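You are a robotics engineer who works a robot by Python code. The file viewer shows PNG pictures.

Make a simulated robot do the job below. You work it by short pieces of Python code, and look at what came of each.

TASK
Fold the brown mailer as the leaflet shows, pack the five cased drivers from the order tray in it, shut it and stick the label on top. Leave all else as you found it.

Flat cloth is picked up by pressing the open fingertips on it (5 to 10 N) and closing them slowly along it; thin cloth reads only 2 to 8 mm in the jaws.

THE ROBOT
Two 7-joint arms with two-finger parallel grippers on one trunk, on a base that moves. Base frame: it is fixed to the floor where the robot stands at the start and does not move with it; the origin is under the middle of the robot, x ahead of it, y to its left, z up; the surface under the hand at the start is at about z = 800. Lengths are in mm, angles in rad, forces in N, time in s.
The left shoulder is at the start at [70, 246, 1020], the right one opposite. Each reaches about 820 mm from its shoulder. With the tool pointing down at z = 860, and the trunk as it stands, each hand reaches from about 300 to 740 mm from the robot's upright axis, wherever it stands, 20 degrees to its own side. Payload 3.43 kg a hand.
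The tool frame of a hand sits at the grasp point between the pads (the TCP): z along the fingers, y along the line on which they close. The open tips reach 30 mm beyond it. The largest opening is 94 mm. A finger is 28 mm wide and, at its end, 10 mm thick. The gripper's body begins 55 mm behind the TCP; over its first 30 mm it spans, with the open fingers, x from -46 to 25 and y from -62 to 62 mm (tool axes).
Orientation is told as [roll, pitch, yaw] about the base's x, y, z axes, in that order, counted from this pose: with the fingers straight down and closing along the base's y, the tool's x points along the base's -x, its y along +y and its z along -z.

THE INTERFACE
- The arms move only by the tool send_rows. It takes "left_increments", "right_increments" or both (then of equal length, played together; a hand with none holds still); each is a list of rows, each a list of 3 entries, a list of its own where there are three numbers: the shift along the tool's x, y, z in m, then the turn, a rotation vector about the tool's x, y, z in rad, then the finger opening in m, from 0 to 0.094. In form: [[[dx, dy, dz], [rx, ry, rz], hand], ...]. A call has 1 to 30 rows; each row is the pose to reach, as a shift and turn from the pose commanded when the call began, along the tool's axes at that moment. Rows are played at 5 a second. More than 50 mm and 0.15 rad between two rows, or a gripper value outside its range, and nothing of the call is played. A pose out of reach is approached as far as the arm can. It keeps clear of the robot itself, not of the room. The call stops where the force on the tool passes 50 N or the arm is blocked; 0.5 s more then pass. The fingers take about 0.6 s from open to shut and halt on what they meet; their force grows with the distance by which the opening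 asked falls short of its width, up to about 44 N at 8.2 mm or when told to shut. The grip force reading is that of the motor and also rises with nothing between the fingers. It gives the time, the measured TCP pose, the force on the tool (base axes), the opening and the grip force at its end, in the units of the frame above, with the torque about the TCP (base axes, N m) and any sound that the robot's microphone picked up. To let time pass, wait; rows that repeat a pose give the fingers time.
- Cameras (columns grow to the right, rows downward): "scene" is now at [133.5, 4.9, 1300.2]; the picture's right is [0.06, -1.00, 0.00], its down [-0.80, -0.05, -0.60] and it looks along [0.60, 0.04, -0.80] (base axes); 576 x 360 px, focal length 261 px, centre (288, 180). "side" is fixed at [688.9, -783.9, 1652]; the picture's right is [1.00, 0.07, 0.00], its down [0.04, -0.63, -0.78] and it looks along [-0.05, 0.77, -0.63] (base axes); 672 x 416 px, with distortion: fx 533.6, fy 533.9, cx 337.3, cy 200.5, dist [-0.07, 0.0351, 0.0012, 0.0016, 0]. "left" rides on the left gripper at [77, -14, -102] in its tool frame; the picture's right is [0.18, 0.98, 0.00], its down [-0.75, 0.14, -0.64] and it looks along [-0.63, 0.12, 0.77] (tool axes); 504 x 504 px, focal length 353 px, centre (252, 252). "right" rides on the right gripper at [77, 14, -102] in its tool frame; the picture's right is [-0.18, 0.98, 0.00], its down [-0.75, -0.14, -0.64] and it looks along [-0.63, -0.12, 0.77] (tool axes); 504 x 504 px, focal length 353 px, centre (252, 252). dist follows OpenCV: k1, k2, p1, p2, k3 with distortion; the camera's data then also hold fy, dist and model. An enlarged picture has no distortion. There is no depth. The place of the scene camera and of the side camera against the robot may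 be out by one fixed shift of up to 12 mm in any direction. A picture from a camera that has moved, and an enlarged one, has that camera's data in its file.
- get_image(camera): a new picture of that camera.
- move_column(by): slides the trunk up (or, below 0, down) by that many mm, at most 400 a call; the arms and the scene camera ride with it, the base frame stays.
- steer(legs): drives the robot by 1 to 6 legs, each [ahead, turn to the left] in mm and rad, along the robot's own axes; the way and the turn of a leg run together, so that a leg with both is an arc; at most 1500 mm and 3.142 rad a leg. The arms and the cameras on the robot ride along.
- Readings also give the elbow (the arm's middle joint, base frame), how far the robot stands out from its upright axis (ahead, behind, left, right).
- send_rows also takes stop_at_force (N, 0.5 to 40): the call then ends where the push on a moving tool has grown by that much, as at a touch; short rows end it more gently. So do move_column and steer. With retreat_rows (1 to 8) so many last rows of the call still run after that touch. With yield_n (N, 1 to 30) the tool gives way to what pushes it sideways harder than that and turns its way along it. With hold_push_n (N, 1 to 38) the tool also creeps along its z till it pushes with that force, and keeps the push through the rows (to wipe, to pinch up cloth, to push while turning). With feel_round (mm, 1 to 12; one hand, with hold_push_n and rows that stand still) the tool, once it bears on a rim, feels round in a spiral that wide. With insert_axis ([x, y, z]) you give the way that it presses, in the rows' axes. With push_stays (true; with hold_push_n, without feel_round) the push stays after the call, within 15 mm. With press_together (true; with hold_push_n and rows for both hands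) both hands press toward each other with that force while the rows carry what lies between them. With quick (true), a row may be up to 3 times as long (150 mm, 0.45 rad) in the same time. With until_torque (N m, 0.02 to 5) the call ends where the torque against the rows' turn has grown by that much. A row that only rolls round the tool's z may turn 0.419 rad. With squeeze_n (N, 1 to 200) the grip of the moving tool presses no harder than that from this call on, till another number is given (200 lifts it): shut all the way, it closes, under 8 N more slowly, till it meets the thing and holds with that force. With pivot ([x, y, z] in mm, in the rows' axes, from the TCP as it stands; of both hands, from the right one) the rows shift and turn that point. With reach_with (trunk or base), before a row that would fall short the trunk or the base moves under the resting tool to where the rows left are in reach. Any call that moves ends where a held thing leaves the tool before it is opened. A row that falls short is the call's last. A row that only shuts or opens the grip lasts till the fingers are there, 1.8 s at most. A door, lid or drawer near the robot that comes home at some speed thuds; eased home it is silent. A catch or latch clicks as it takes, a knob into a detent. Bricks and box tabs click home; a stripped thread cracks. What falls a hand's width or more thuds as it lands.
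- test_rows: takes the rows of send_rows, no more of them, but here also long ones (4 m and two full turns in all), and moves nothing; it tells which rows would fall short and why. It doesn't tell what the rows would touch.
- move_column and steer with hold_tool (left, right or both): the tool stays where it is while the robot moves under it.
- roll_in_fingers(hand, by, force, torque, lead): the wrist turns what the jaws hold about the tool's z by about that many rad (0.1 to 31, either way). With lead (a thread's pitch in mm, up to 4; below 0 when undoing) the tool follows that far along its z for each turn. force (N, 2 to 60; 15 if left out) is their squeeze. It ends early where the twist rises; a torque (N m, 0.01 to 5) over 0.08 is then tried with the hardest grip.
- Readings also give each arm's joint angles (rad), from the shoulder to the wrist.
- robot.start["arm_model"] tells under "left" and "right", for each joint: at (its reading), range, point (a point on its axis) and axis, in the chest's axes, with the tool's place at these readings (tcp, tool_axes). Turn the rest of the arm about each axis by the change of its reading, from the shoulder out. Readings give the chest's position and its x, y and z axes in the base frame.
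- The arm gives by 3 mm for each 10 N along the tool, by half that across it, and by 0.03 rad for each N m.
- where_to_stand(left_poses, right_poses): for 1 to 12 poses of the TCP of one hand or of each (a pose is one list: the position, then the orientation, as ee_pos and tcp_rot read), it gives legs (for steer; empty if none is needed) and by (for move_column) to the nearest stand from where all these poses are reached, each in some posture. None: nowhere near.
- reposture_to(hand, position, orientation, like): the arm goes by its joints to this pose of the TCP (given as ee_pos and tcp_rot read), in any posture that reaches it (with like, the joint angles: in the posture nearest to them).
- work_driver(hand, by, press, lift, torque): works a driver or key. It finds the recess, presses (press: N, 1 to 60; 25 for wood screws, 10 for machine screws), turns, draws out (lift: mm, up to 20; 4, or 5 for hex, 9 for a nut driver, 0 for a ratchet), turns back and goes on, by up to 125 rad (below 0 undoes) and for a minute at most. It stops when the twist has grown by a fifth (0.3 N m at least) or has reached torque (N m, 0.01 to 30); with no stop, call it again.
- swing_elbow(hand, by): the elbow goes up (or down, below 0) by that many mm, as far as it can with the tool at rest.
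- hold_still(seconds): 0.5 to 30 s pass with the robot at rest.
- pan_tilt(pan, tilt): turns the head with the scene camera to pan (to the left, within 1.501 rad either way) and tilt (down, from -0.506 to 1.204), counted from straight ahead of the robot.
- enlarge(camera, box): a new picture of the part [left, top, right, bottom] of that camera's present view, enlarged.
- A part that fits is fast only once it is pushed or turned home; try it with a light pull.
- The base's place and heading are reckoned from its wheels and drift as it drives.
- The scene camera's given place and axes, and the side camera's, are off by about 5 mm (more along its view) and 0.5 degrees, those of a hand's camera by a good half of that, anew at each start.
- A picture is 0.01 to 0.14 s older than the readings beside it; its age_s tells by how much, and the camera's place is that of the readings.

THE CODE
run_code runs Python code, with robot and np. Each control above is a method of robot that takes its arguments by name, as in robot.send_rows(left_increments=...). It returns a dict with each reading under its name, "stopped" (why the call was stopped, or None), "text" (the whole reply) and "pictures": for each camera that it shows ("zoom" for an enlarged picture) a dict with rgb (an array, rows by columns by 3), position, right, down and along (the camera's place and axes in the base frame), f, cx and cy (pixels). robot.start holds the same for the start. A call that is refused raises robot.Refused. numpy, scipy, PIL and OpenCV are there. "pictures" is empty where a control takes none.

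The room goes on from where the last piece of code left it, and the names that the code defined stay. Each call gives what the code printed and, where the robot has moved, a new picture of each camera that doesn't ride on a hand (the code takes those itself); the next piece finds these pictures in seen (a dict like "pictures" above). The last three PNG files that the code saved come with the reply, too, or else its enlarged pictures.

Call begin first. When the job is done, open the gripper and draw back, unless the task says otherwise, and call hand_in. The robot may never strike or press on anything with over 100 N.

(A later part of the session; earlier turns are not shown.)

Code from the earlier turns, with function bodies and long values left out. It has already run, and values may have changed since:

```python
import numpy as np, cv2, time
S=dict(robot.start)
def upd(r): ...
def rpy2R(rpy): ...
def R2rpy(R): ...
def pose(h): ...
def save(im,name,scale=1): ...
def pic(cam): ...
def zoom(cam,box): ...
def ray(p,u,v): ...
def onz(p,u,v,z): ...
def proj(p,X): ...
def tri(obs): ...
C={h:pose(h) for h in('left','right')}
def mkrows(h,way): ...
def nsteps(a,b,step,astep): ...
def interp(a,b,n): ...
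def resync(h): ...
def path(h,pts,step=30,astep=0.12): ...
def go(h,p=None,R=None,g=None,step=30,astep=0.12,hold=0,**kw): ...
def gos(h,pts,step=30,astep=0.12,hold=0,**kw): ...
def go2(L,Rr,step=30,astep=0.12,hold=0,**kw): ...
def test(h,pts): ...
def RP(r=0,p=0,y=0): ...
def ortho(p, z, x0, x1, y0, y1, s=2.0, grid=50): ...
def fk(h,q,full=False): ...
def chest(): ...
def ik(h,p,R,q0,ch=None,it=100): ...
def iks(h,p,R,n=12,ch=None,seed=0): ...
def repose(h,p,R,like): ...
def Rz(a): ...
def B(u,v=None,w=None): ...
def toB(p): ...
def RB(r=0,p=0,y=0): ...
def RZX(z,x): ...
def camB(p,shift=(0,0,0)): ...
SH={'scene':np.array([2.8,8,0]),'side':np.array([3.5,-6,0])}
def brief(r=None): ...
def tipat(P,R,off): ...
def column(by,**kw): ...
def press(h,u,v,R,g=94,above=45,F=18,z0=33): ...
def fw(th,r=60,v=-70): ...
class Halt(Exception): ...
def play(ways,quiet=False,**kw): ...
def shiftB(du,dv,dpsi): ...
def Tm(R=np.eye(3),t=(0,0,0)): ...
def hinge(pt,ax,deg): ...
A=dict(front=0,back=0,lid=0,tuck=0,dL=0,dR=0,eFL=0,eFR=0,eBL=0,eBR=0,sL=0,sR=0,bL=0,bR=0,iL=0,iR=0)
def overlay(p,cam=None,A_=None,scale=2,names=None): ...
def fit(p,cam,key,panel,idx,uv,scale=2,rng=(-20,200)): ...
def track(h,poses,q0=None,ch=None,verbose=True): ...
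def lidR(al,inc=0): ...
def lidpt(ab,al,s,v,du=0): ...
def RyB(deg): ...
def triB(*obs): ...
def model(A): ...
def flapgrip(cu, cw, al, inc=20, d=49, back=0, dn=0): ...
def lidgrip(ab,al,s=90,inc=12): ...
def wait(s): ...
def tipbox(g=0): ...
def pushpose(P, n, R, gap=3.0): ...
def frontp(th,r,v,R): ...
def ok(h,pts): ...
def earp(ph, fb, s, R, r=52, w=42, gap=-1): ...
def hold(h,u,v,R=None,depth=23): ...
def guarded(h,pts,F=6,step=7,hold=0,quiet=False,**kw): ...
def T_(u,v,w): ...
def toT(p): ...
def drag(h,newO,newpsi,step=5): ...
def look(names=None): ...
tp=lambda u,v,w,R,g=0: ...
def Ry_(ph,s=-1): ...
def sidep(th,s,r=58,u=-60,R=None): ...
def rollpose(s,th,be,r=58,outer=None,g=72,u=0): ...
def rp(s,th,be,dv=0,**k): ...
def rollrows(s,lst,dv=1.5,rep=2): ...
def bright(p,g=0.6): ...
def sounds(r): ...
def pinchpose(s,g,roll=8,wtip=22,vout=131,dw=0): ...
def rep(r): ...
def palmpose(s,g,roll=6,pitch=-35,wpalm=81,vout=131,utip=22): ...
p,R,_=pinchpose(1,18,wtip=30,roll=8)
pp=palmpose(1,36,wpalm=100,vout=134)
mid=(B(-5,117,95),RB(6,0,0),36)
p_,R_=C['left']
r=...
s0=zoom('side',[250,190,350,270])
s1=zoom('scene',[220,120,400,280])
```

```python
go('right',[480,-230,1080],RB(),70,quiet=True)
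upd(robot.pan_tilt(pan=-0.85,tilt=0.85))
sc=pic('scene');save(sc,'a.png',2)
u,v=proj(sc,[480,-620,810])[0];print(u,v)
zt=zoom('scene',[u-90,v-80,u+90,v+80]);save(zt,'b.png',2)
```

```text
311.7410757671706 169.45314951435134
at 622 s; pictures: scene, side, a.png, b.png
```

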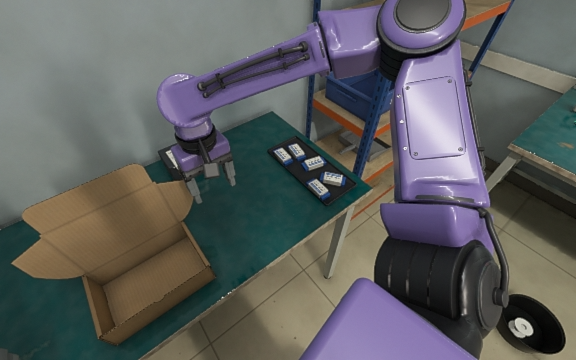

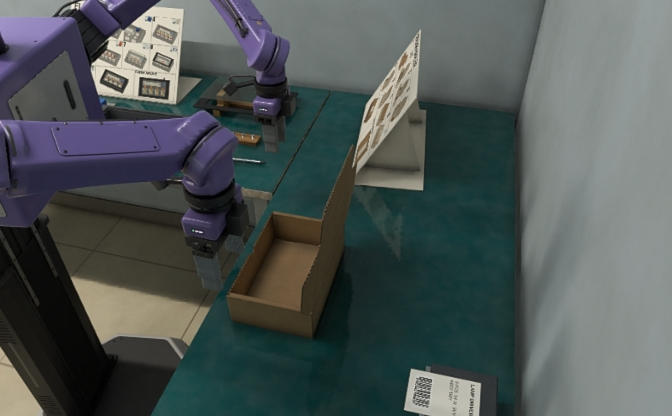

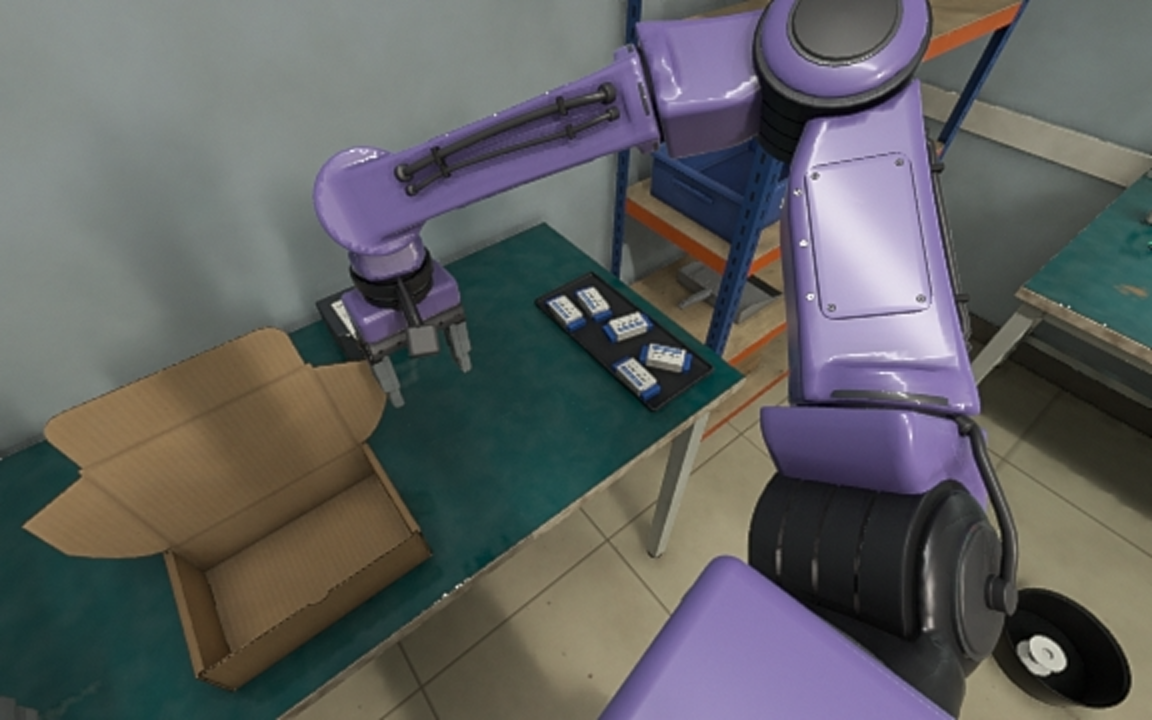

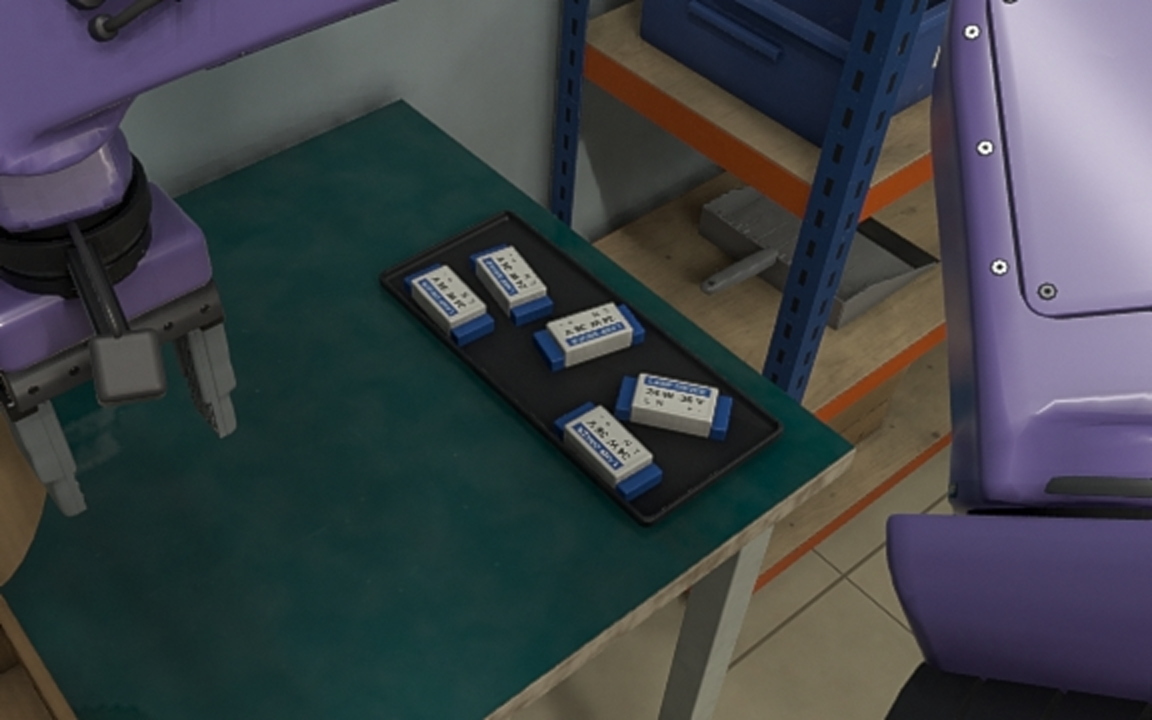

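```python
column(-90,hold_tool='both')
pts=[([470,-450,1000],RB(0,10,0),94),([520,-580,960],RB(0,15,0),94)]
ok('right',pts);gos('right',pts,quiet=True)
t1=pic('right');print(S['right_elbow'],S['right_joint angles'])
pts=[([400,-570,960],RB(0,15,0),94)]
ok('right',pts);gos('right',pts,quiet=True)
t2=pic('right');print(S['right_elbow'])
save(np.hstack([t1['rgb'],t2['rgb']]),'a.png',1.5)
sh=dict(zt);sh['position']=np.array(zt['position'])+SH['scene']
save(np.hstack([ortho(x,828,270,650,-720,-480,2.0,grid=20) for x in(t1,t2,sh)]),'b.png')
```

```text
chest [0.4, -0.4, 1127.9] None
[262.4, -455.0, 1188.3] [2.011, 0.862, 0.574, 0.724, -0.253, -2.03, 0.52]
[114.3, -530.3, 1155.6]
at 629 s; pictures: scene, side, a.png, b.png
```

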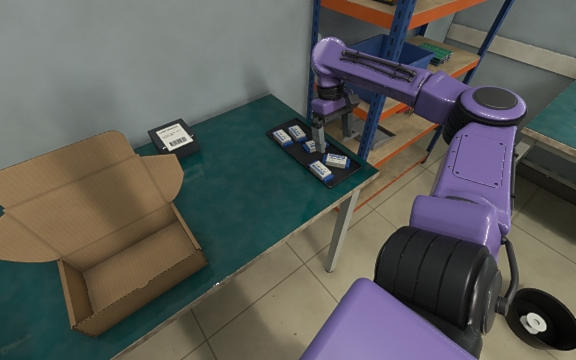

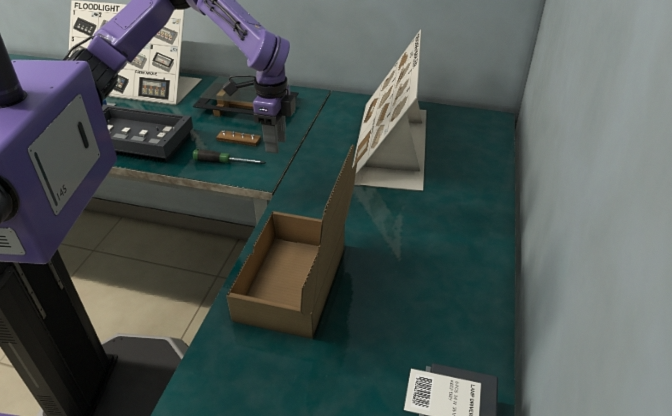

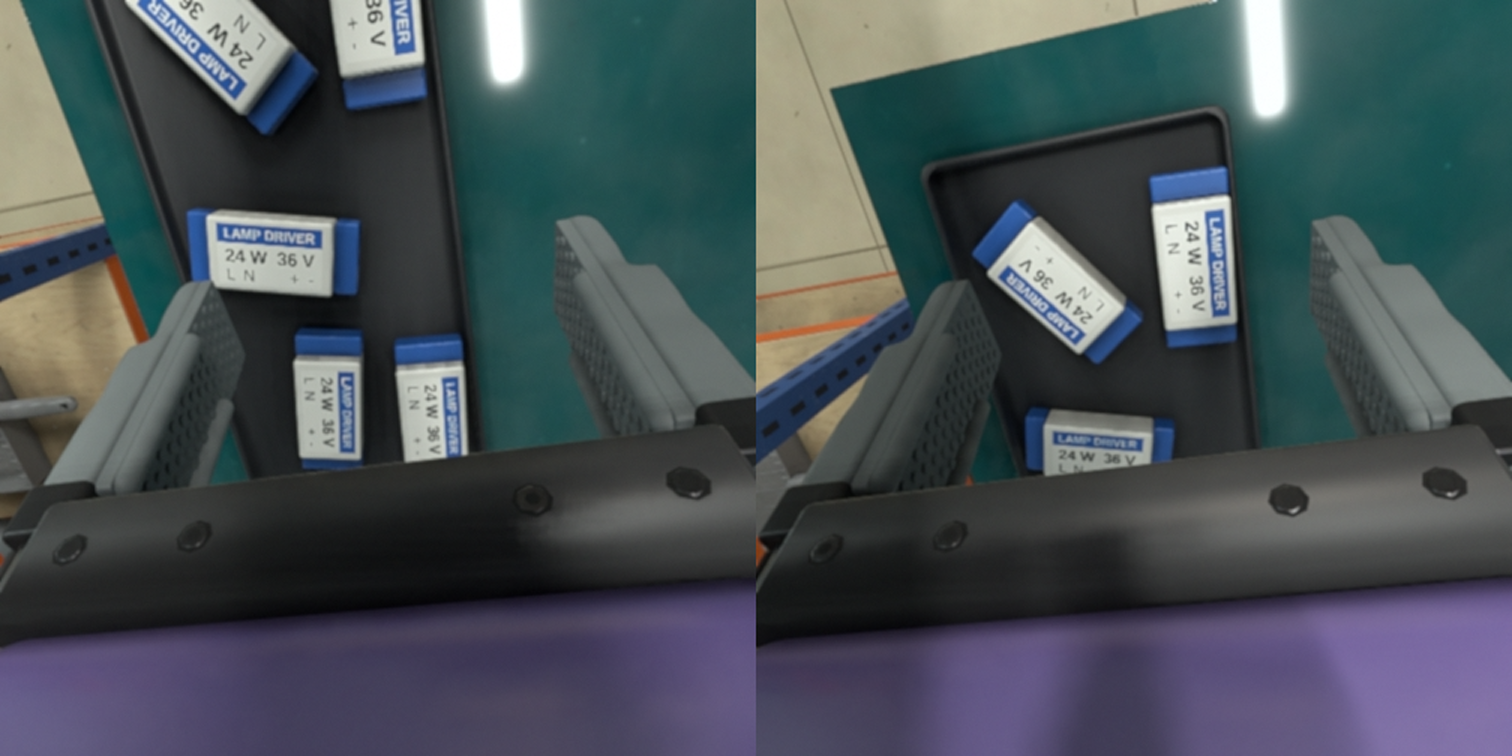

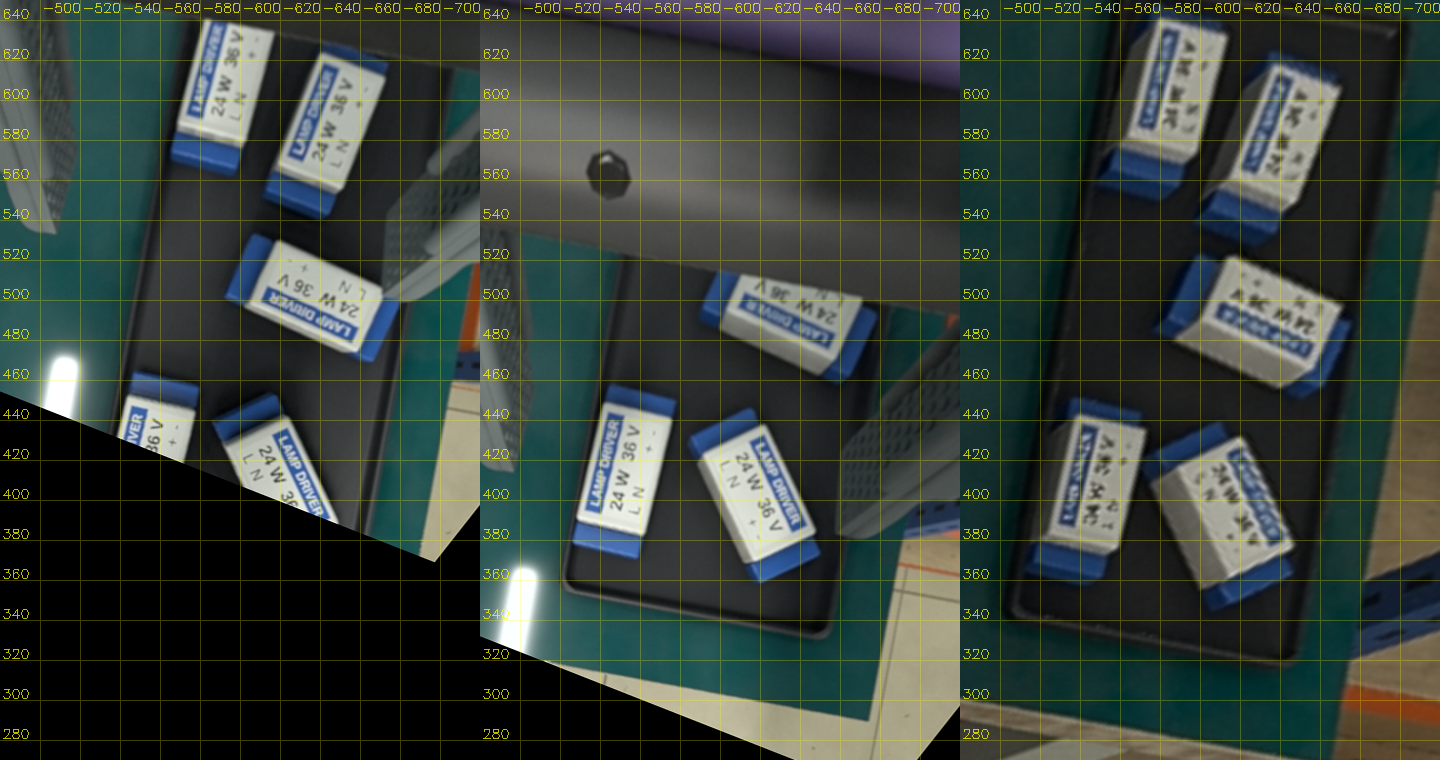

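```python
def ncc(a,b):
    a=a.astype(float)-a.mean();b=b.astype(float)-b.mean();return (a*b).sum()/np.sqrt((a*a).sum()*(b*b).sum())
for box_ in((480,500,-645,-605),(400,430,-610,-585)):
  res=[]
  for z in range(810,836,2):
    a=ortho(t1,z,*box_,2,0);b=ortho(t2,z,*box_,2,0);res.append((round(ncc(a,b),2),z))
  print(res)
pts=[([580,-570,945],RB(0,12,0),94)]
ok('right',pts);gos('right',pts,quiet=True)
t3=pic('right')
save(np.hstack([ortho(x,822,320,680,-700,-500,2.5,grid=20) for x in(t2,t1,t3)]),'b.png')
```

```text
[(np.float64(0.66), 810), (np.float64(0.62), 812), (np.float64(0.62), 814), (np.float64(0.65), 816), (np.float64(0.71), 818), (np.float64(0.74), 820), (np.float64(0.65), 822), (np.float64(0.45), 824), (np.float64(0.21), 826), (np.float64(-0.0), 828), (np.float64(-0.12), 830), (np.float64(-0.13), 832), (np.float64(-0.11), 834)]
[(np.float64(0.88), 810), (np.float64(0.89), 812), (np.float64(0.9), 814), (np.float64(0.9), 816), (np.float64(0.88), 818), (np.float64(0.86), 820), (np.float64(0.82), 822), (np.float64(0.76), 824), (np.float64(0.69), 826), (np.float64(0.63), 828), (np.float64(0.56), 830), (np.float64(0.5), 832), (np.float64(0.43), 834)]
right hand would fall short: row 1 (row 1: the arm is stretched; short by 17.0 mm and 0.0 rad; no clear posture reaches the last pose from here; it does with the base 100.0 mm ahead and 0.0 to the left; it does with the tool turned by [-0.105, -0.506, 0.0] rad about the base axes; with reach_with the robot looks for a place from which the rows are in reach)
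Traceback (most recent call last):
  File "code86", line 10, in <module>
    ok('right',pts);gos('right',pts,quiet=True)
    ~~^^^^^^^^^^^^^
  File "code35", line 8, in ok
    if 'every row is in reach' not in r['text']: print(r['text']); raise Halt()
                                                                   ^^^^^^^^^^^^
Halt
at 629 s; pictures: scene, side
```

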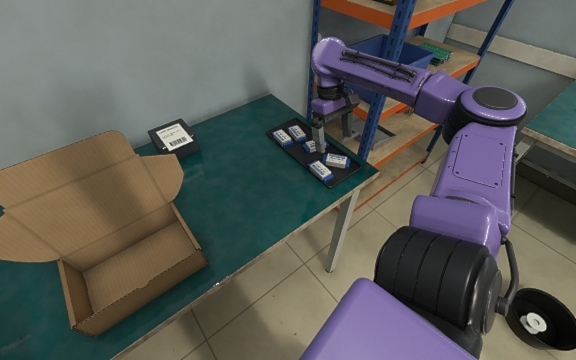

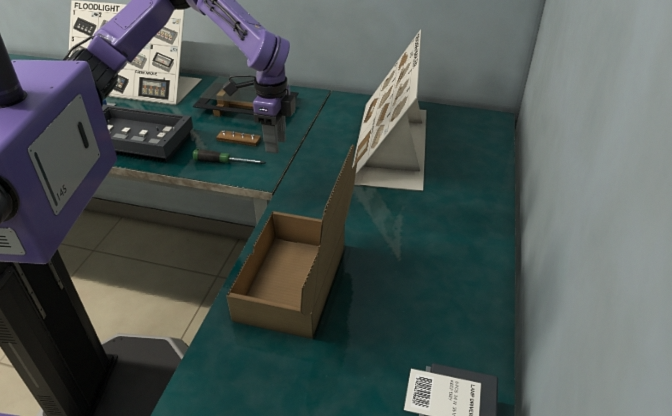

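```python
p_,R_=pose('right')
print(proj(t2,[p_+R_@[x,y,30] for x in(14,12,-14) for y in(-47,47)])*2)
save(t2,'a.png',2)
save(np.hstack([ortho(x,822,320,680,-700,-500,2.5,grid=20) for x in(t2,t1)]),'b.png')
```

```text
[[271.1 367.8]
 [724.1 289.9]
 [274.8 376. ]
 [724.  299.4]
 [317.5 471.2]
 [722.3 409.5]]
at 629 s; pictures: a.png, b.png
```

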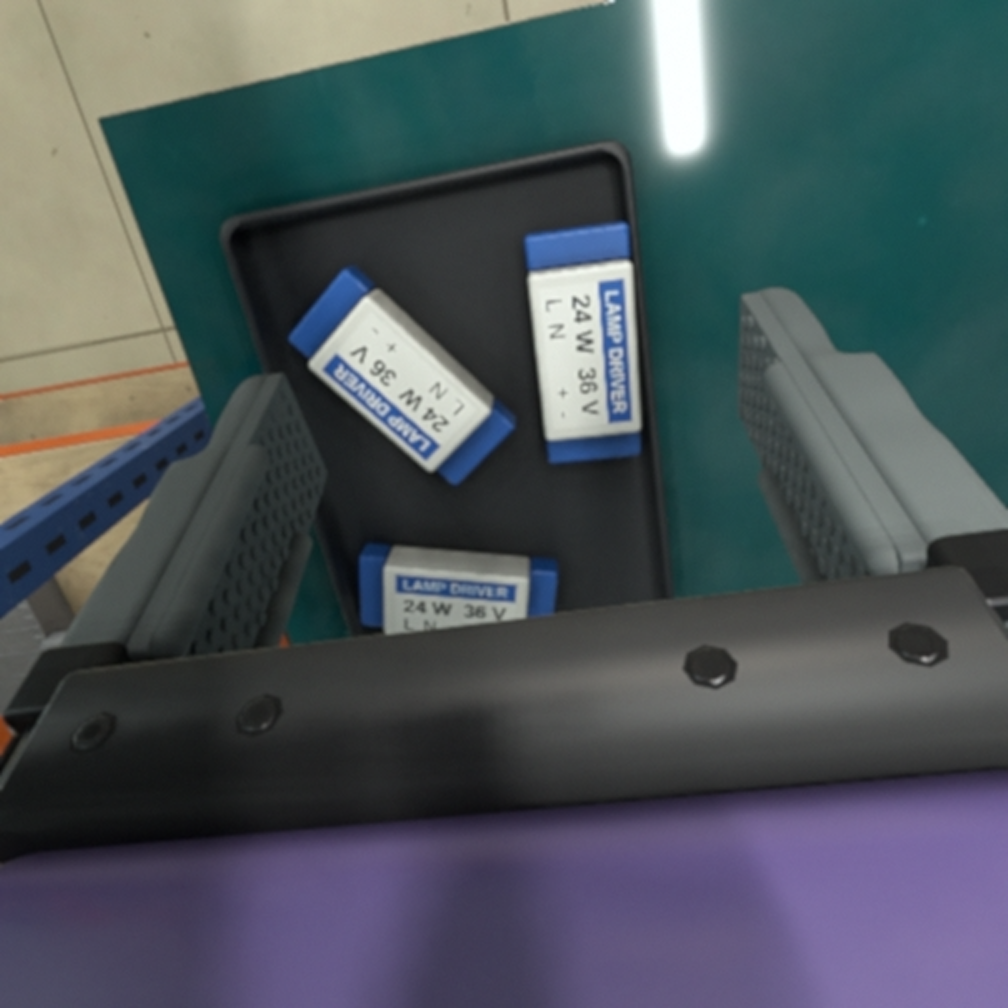

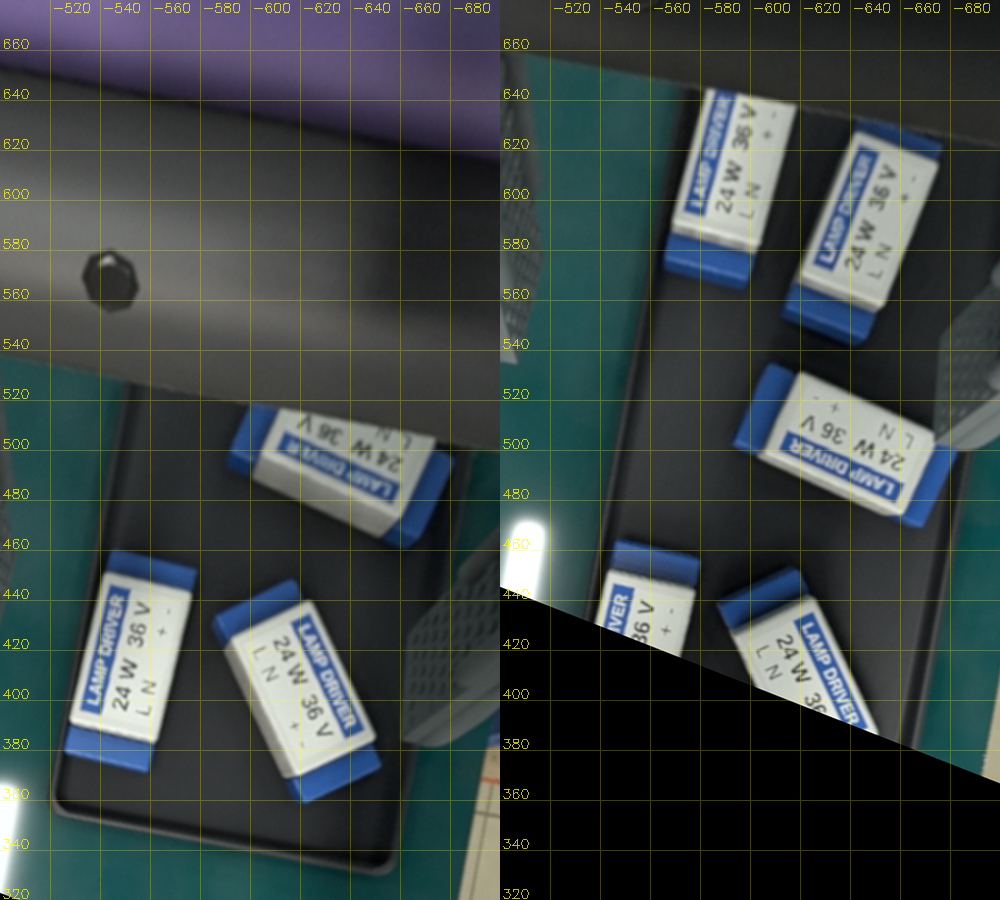

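```python
def rcam(p):
    q=dict(p);q['position']=np.array(p['position'])-3.0*np.array(p['right']);return q
D={1:(417.6,-555.2,-12.8),2:(405,-625,24.2),3:(503.6,-644,66.2),4:(616.3,-597.8,-13.7),5:(593,-651.4,-20.5)}
def Rd(yaw,pitch): return rpy2R(np.radians([0,pitch,yaw]))
def hover(i,pitch,yaw=None,g=50,ztip=850):
    x,y,a=D[i];R=Rd(a if yaw is None else yaw,pitch)
    return tipat([x,y,ztip],R,[5 if pitch else 0,0,30]),R,g
def refine(i,z=822,name='a.png'):
    x,y,a=D[i];pr=rcam(pic('right'));s=4
    im=ortho(pr,z,x-60,x+60,y-60,y+60,s,0)
    hsv=cv2.cvtColor(im,cv2.COLOR_RGB2HSV)
    d=np.array([np.cos(np.radians(a)),np.sin(np.radians(a))]);n=np.array([-d[1],d[0]])
    poly=np.array([[(60-(sa*31*d+sb*18*n)[1])*s,(60-(sa*31*d+sb*18*n)[0])*s] for sa,sb in((1,1),(1,-1),(-1,-1),(-1,1))])
    cv2.polylines(im,[poly.astype(np.int32)],True,(255,0,0),1)
    save(np.hstack([im,cv2.resize(pr['rgb'],(480,480))]),name,1.5)
go('right',[420,-500,960],RB(),50,quiet=True)
column(-80,hold_tool='both')
for i in(1,4,5): test('right',[hover(i,-18),hover(i,-18,ztip=808)])
h_=hover(1,-18);ok('right',[h_]);go('right',*h_,step=20,hold=2)
refine(1);print(S['right_elbow'])
```

```text
chest [0.7, -0.2, 1044.6] None
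every row is in reach
every row is in reach
every row is in reach
L box=[-102.3  218.3  216.9] rpyB=[ 0.1 -0.1 -0.1] F=[-0.1 -0.1 -0.4] w=35.8 gf=0.1
R box=[ -29.4 -542.1   79.3] rpyB=[  0.1 -17.7  -1.9] F=[0.3 0.3 0.5] w=50.4 gf=0.1
  >> stops so far: 1, the hardest at 52 N
[38.5, -521.5, 957.2]
at 634 s; pictures: scene, side, a.png
```

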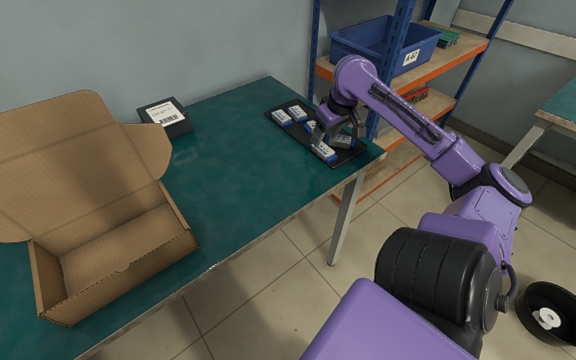

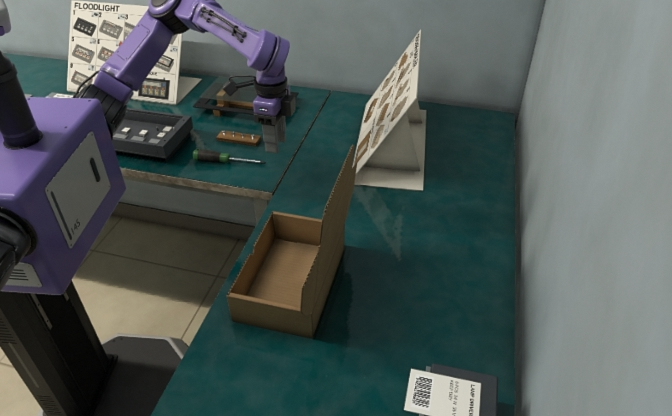

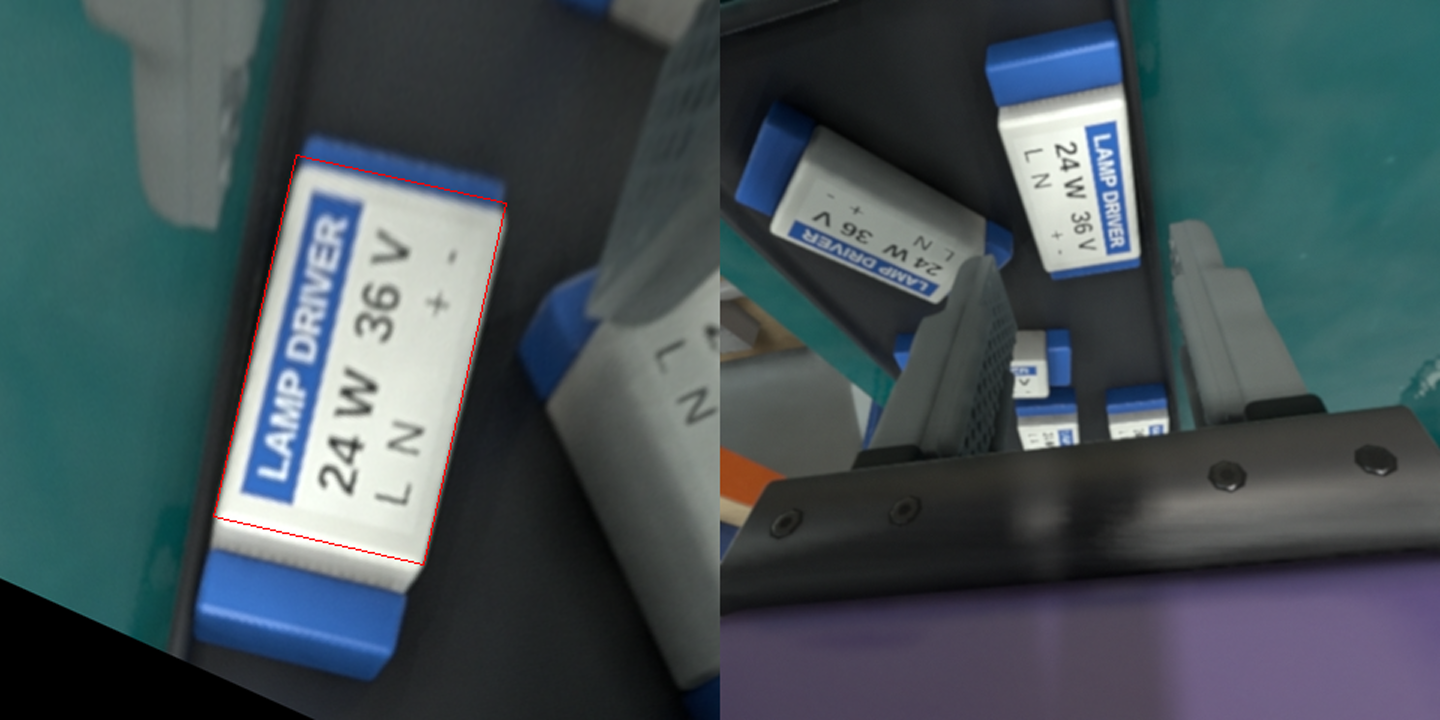

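```python
def pick(i,pitch,yaw=None,g=44,along=0,zt=810):
    p,R,_=hover(i,pitch,yaw,g,ztip=zt)
    a=np.radians(D[i][2]);p=p+along*np.array([np.cos(a),np.sin(a),0])
    go('right',p+[0,0,25],R,g,step=8,hold=3,quiet=True)
    e=C['right'][0]-pose('right')[0];e[2]=0;print('err',e)
    r=go('right',p+e,R,g,step=4,stop_at_force=3,hold=1,quiet=True)
    if r['stopped']: go('right',C['right'][0]+[0,0,2],step=2,quiet=True)
    r=go('right',g=0,hold=6,squeeze_n=25,quiet=True)
    pg,Rg=pose('right');print('grip',pg,S['right_width'],S['right_grasp_force'],S['right_ft_force'])
    go('right',C['right'][0]+[0,0,40],step=8,hold=1,quiet=True)
    print(S['right_width'],S['right_ft_force'])
    return Rg.T@(np.array([D[i][0],D[i][1],822])-pg)
off=pick(1,-18,along=-4);print(off)
save(pic('right'),'a.png',1.5)
```

```text
err [ 0.6 -0.2  0. ]
L box=[-102.6  218.5  216.6] rpyB=[ 0.1 -0.1 -0.1] F=[-0.8 -0.6  0.5] w=35.8 gf=0.0
R box=[ -34.  -542.4   44.4] rpyB=[  0.1 -17.7  -1.9] F=[-0.4 -0.2  1. ] w=44.2 gf=0.0
  >> stops so far: 1, the hardest at 52 N
  >> stopped in row 8 (right hand): the force on the tool changed by as much as was asked; the commanded pose now lies on the row's line, as far along as the tool got
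grip [ 409.5 -554.   846.5] 35.0 26.0 [0.2, 0.2, -0.4]
35.0 [-0.6, 0.5, -0.5]
[-0.3  0.6 25.8]
at 641 s; pictures: scene, side, a.png
```

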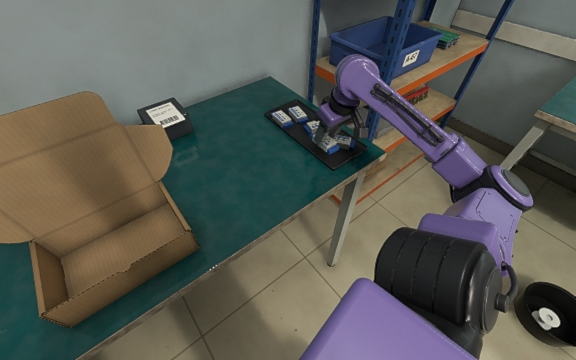

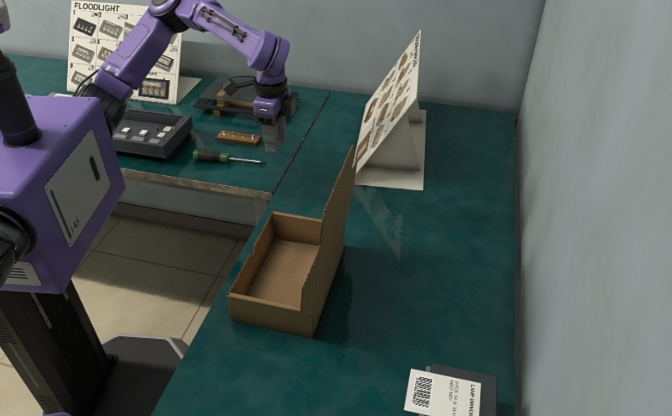

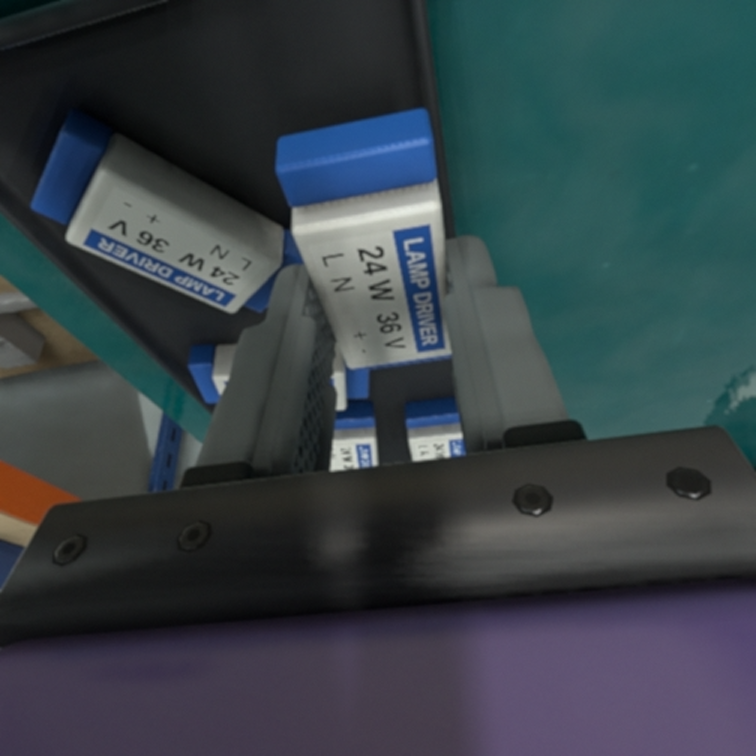

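```python
def place(off,u,v,R,gopen=43):
    tgt=lambda w,du=0:B(u+du,v,w)-R@off
    p0=C['right'][0].copy();p0[2]=max(p0[2],960)
    pts=[(p0,),(B(-30,-250,165),R),(tgt(140,-25 if u>0 else 0),R),(tgt(95),R),(tgt(40),R)]
    ok('right',pts+[(tgt(18),R)])
    gos('right',pts,step=22,hold=2,quiet=True)
    e=C['right'][0]-pose('right')[0];e[2]=0;print('err',e,S['right_width'])
    r=go('right',tgt(17)+e,R,step=3,stop_at_force=2.5,quiet=True)
    pg,Rg=pose('right');print('top at',toB(pg+Rg@off))
    if not r['stopped']: raise Halt()
    go('right',g=gopen,hold=4,quiet=True)
    p=C['right'][0]
    gos('right',[(p+[0,0,25],),(tgt(125,-20 if u>0 else 0),)],step=12,quiet=True)
place(off,34,62,RB(0,-18,0))
upd(robot.pan_tilt(pan=-0.3,tilt=0.95))
save(pic('right'),'a.png',1.5)
gos('right',[(B(-30,-250,165),)],quiet=True)
h_=hover(4,-18,g=44);pts=[(h_[0]+[0,0,80],h_[1],44),h_];ok('right',pts);gos('right',pts,step=25,hold=2)
refine(4,name='b.png')
```

```text
err [-0.3  0.8  0. ] 35.0
L box=[-102.5  218.7  216.5] rpyB=[ 0.1 -0.1 -0.1] F=[ 0.8  0.2 -0.5] w=35.8 gf=0.1
R box=[29.1 63.3 45.5] rpyB=[ -0.1 -18.   -0.1] F=[-0.1 -0.8  0. ] w=35.0 gf=26.0
  >> stops so far: 1, the hardest at 52 N
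  >> stopped in row 8 (right hand): the force on the tool changed by as much as was asked; the commanded pose now lies on the row's line, as far along as the tool got
top at [37.4 63.8 21. ]
L box=[-102.5  218.5  216.8] rpyB=[ 0.1 -0.2 -0.1] F=[0.7 1.  0.2] w=35.8 gf=0.0
R box=[ 172.3 -547.9   80.7] rpyB=[  0.1 -18.2  -2.9] F=[ 0.6 -0.4 -0.1] w=44.0 gf=0.1
  >> stops so far: 1, the hardest at 52 N
at 665 s; pictures: scene, side, a.png, b.png
```

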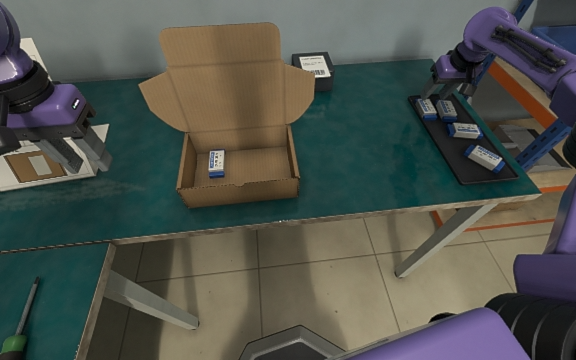

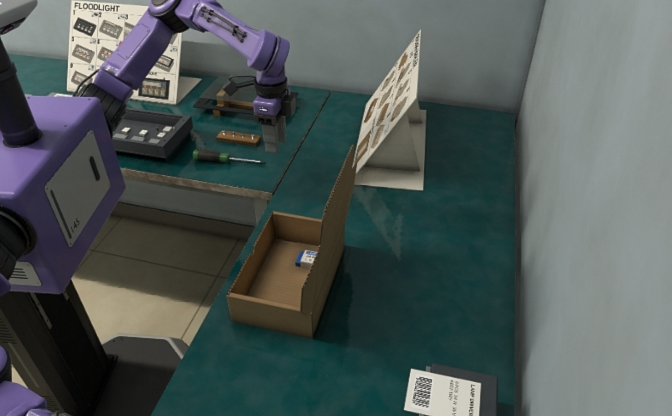

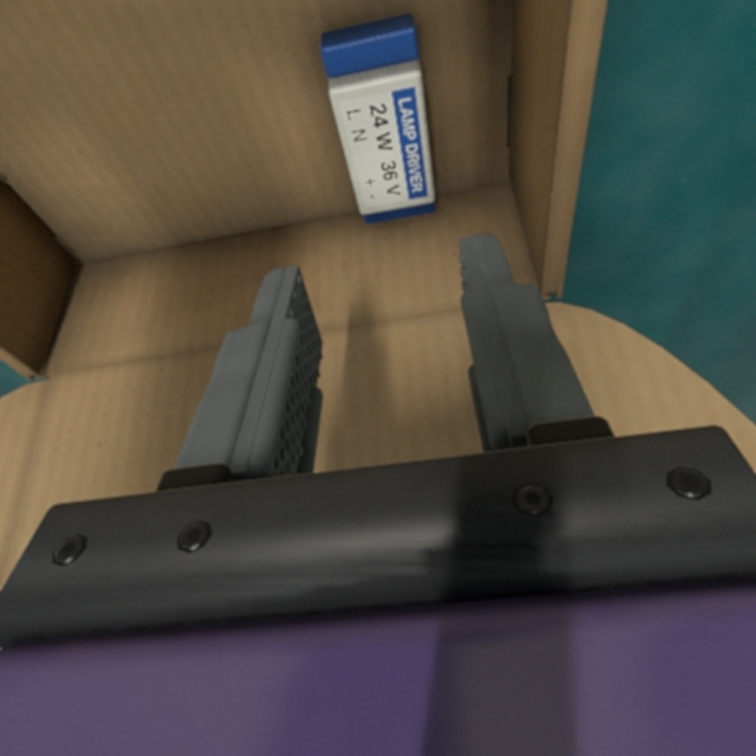

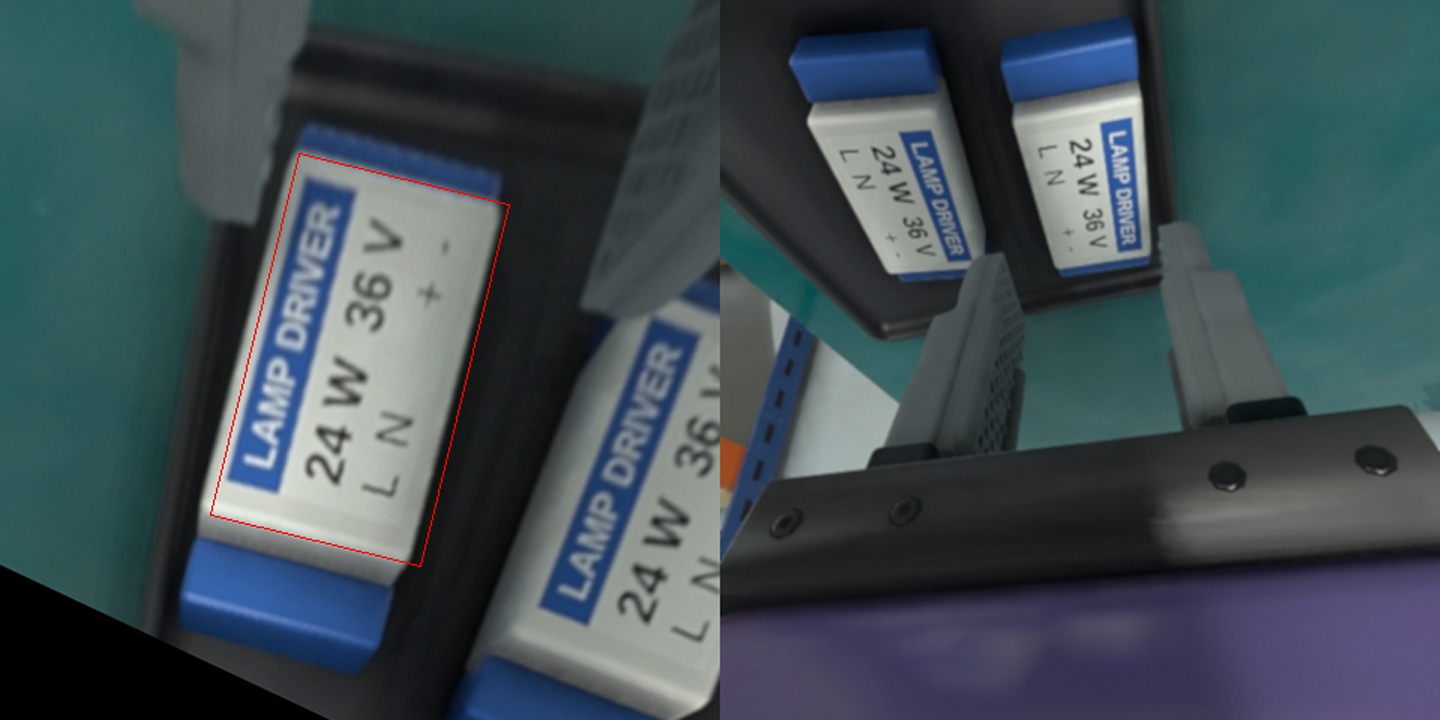

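```python
D[4]=(617.3,-596.3,-13.7)
off=pick(4,-18,zt=814)
assert 30<S['right_width']<40
place(off,32,0,RB(0,-18,0))
save(pic('right'),'a.png',1.5)
gos('right',[(B(-30,-250,165),)],quiet=True)
h_=hover(5,-18,g=46);pts=[(h_[0]+[0,0,80],h_[1],46),h_];ok('right',pts);gos('right',pts,step=25,hold=2)
refine(5,name='b.png')
```

```text
err [1.1 1.4 0. ]
grip [ 612.9 -595.   844.8] 34.9 25.9 [0.7, 0.6, 0.8]
34.9 [-0.1, 0.4, -1.0]
err [ 1.5 -0.2  0. ] 34.9
L box=[-102.5  218.6  216.6] rpyB=[ 0.1 -0.1 -0.1] F=[-0.5  0.1 -0.4] w=35.8 gf=0.0
R box=[27.8  0.9 42.8] rpyB=[  0.2 -17.9  -0.1] F=[ 0.  -0.1  0.8] w=34.9 gf=26.4
  >> stops so far: 1, the hardest at 52 N
  >> stopped in row 8 (right hand): the force on the tool changed by as much as was asked; the commanded pose now lies on the row's line, as far along as the tool got
top at [32.3  0.6 20. ]
L box=[-102.2  218.3  216.8] rpyB=[ 0.1 -0.1 -0.1] F=[-1.1  0.3  0.1] w=35.8 gf=0.1
R box=[ 160.9 -605.5   83.7] rpyB=[ -0.2 -18.4  -9.5] F=[-0.7  0.7 -0.6] w=46.0 gf=0.0
  >> stops so far: 1, the hardest at 52 N
at 695 s; pictures: scene, side, a.png, b.png
```

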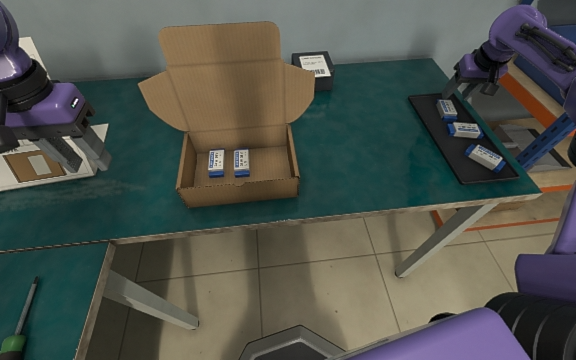

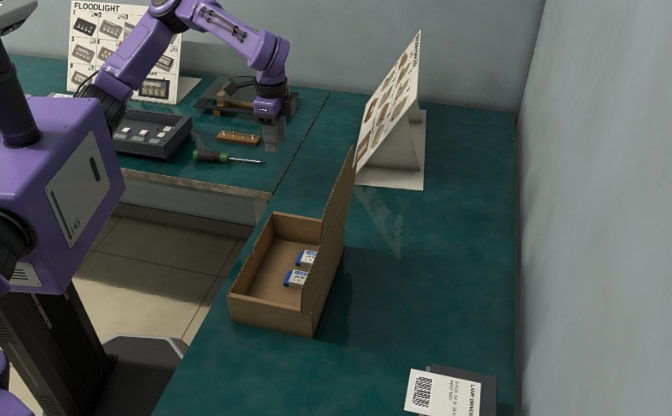

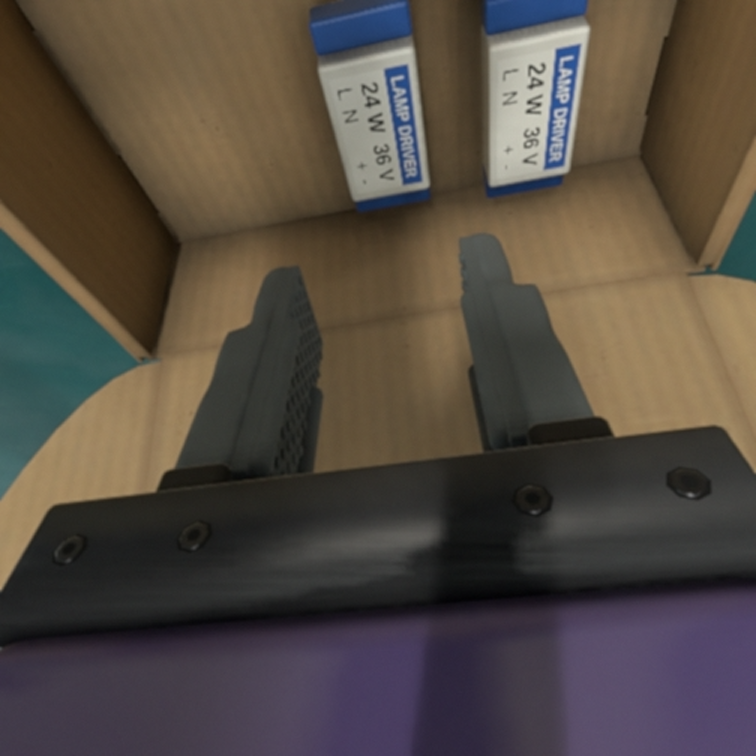

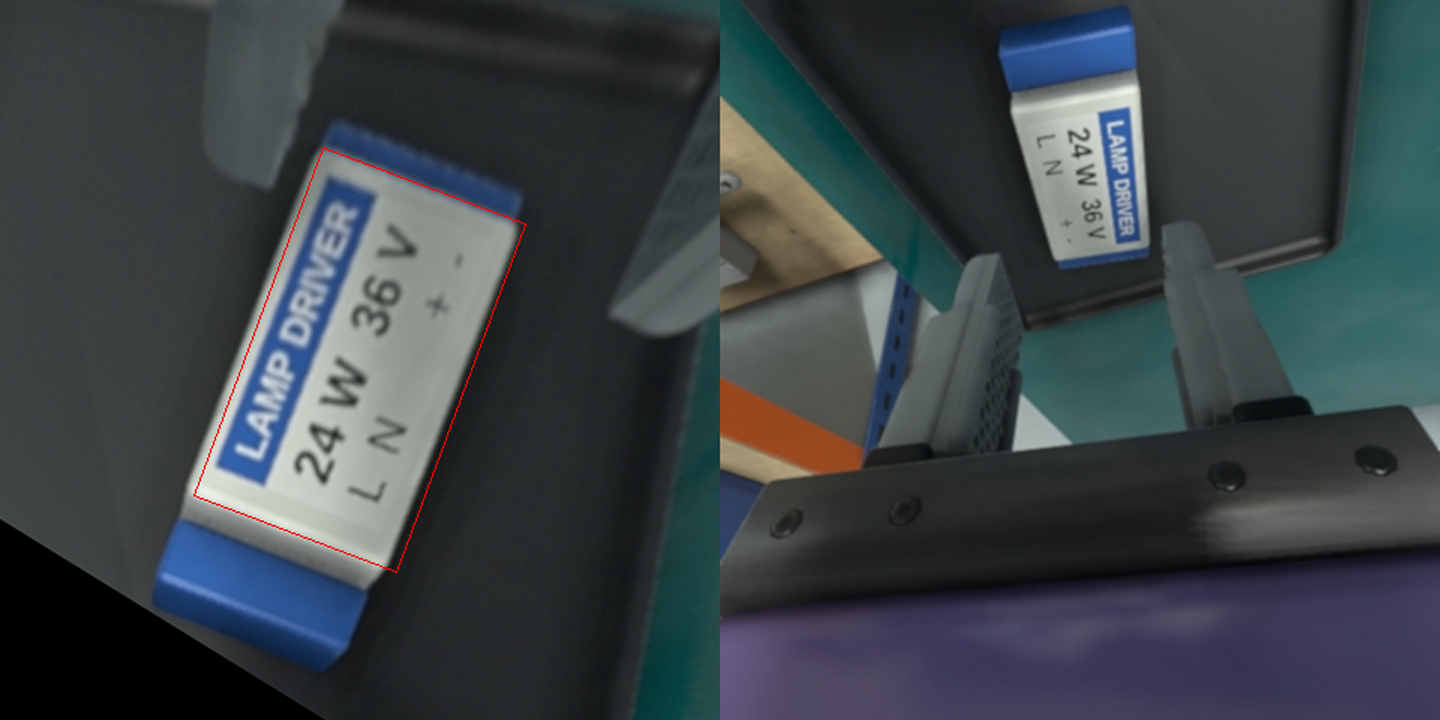

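```python
import inspect
D[5]=(593.5,-650.6,-20.5)
off=pick(5,-18,g=46,zt=810)
print(off)
save(pic('right')['rgb'],'a.png',1.5)
```

```text
err [0.8 0.4 0. ]
grip [ 588.9 -650.4  841.1] 35.2 25.9 [0.5, 0.3, 0.5]
35.2 [-0.6, -0.1, 0.3]
[ 1.9  1.5 19.5]
at 701 s; pictures: scene, side, a.png
```

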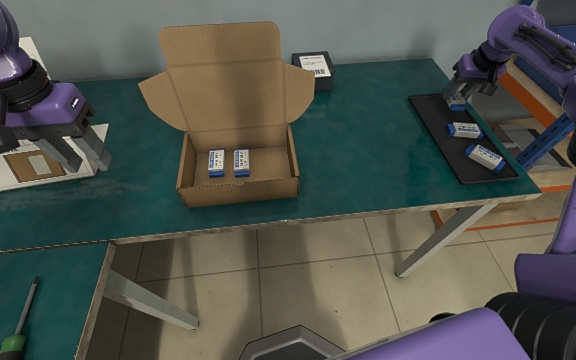

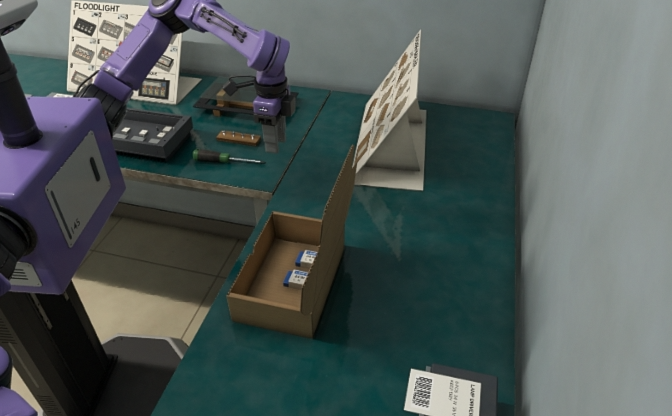

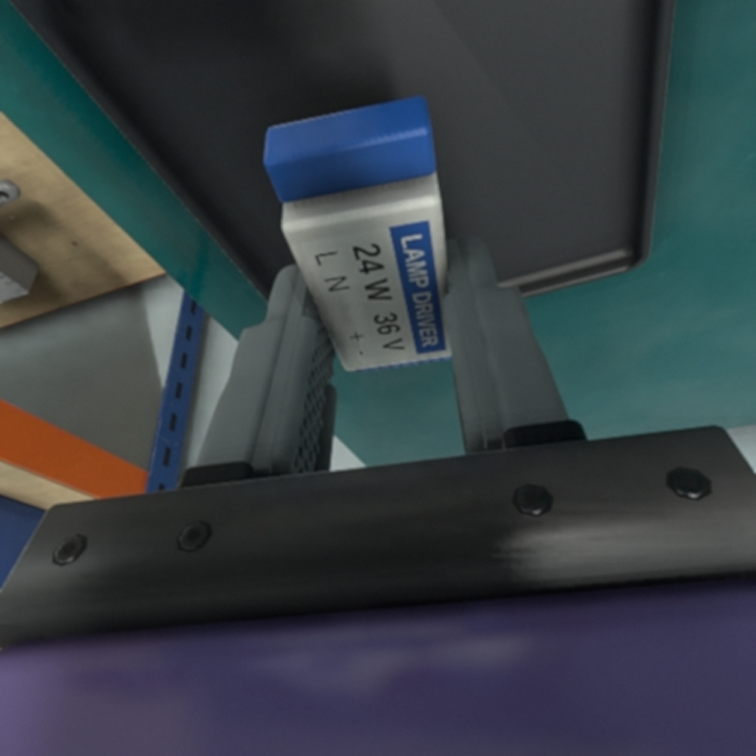

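```python
place(off,32,-62,RB(0,-18,0))
save(pic('right')['rgb'],'a.png',1.5)
gos('right',[(B(-30,-250,165),)],quiet=True)
p,R,g=hover(3,0,g=46)
ok('right',[(p+[0,0,60],R,g),(p,R,g)])
```

```text
err [0.6 1.3 0. ] 35.2
L box=[-102.5  218.6  216.5] rpyB=[ 0.1 -0.1 -0.1] F=[-0.2  0.4  0.3] w=35.8 gf=0.0
R box=[ 27.7 -64.3  40.7] rpyB=[  0.  -18.2   0.2] F=[ 0.2 -0.7  0.3] w=35.2 gf=25.4
  >> stops so far: 1, the hardest at 52 N
  >> stopped in row 8 (right hand): the force on the tool changed by as much as was asked; the commanded pose now lies on the row's line, as far along as the tool got
top at [ 32.  -62.8  21.6]
at 719 s; pictures: scene, side, a.png
```

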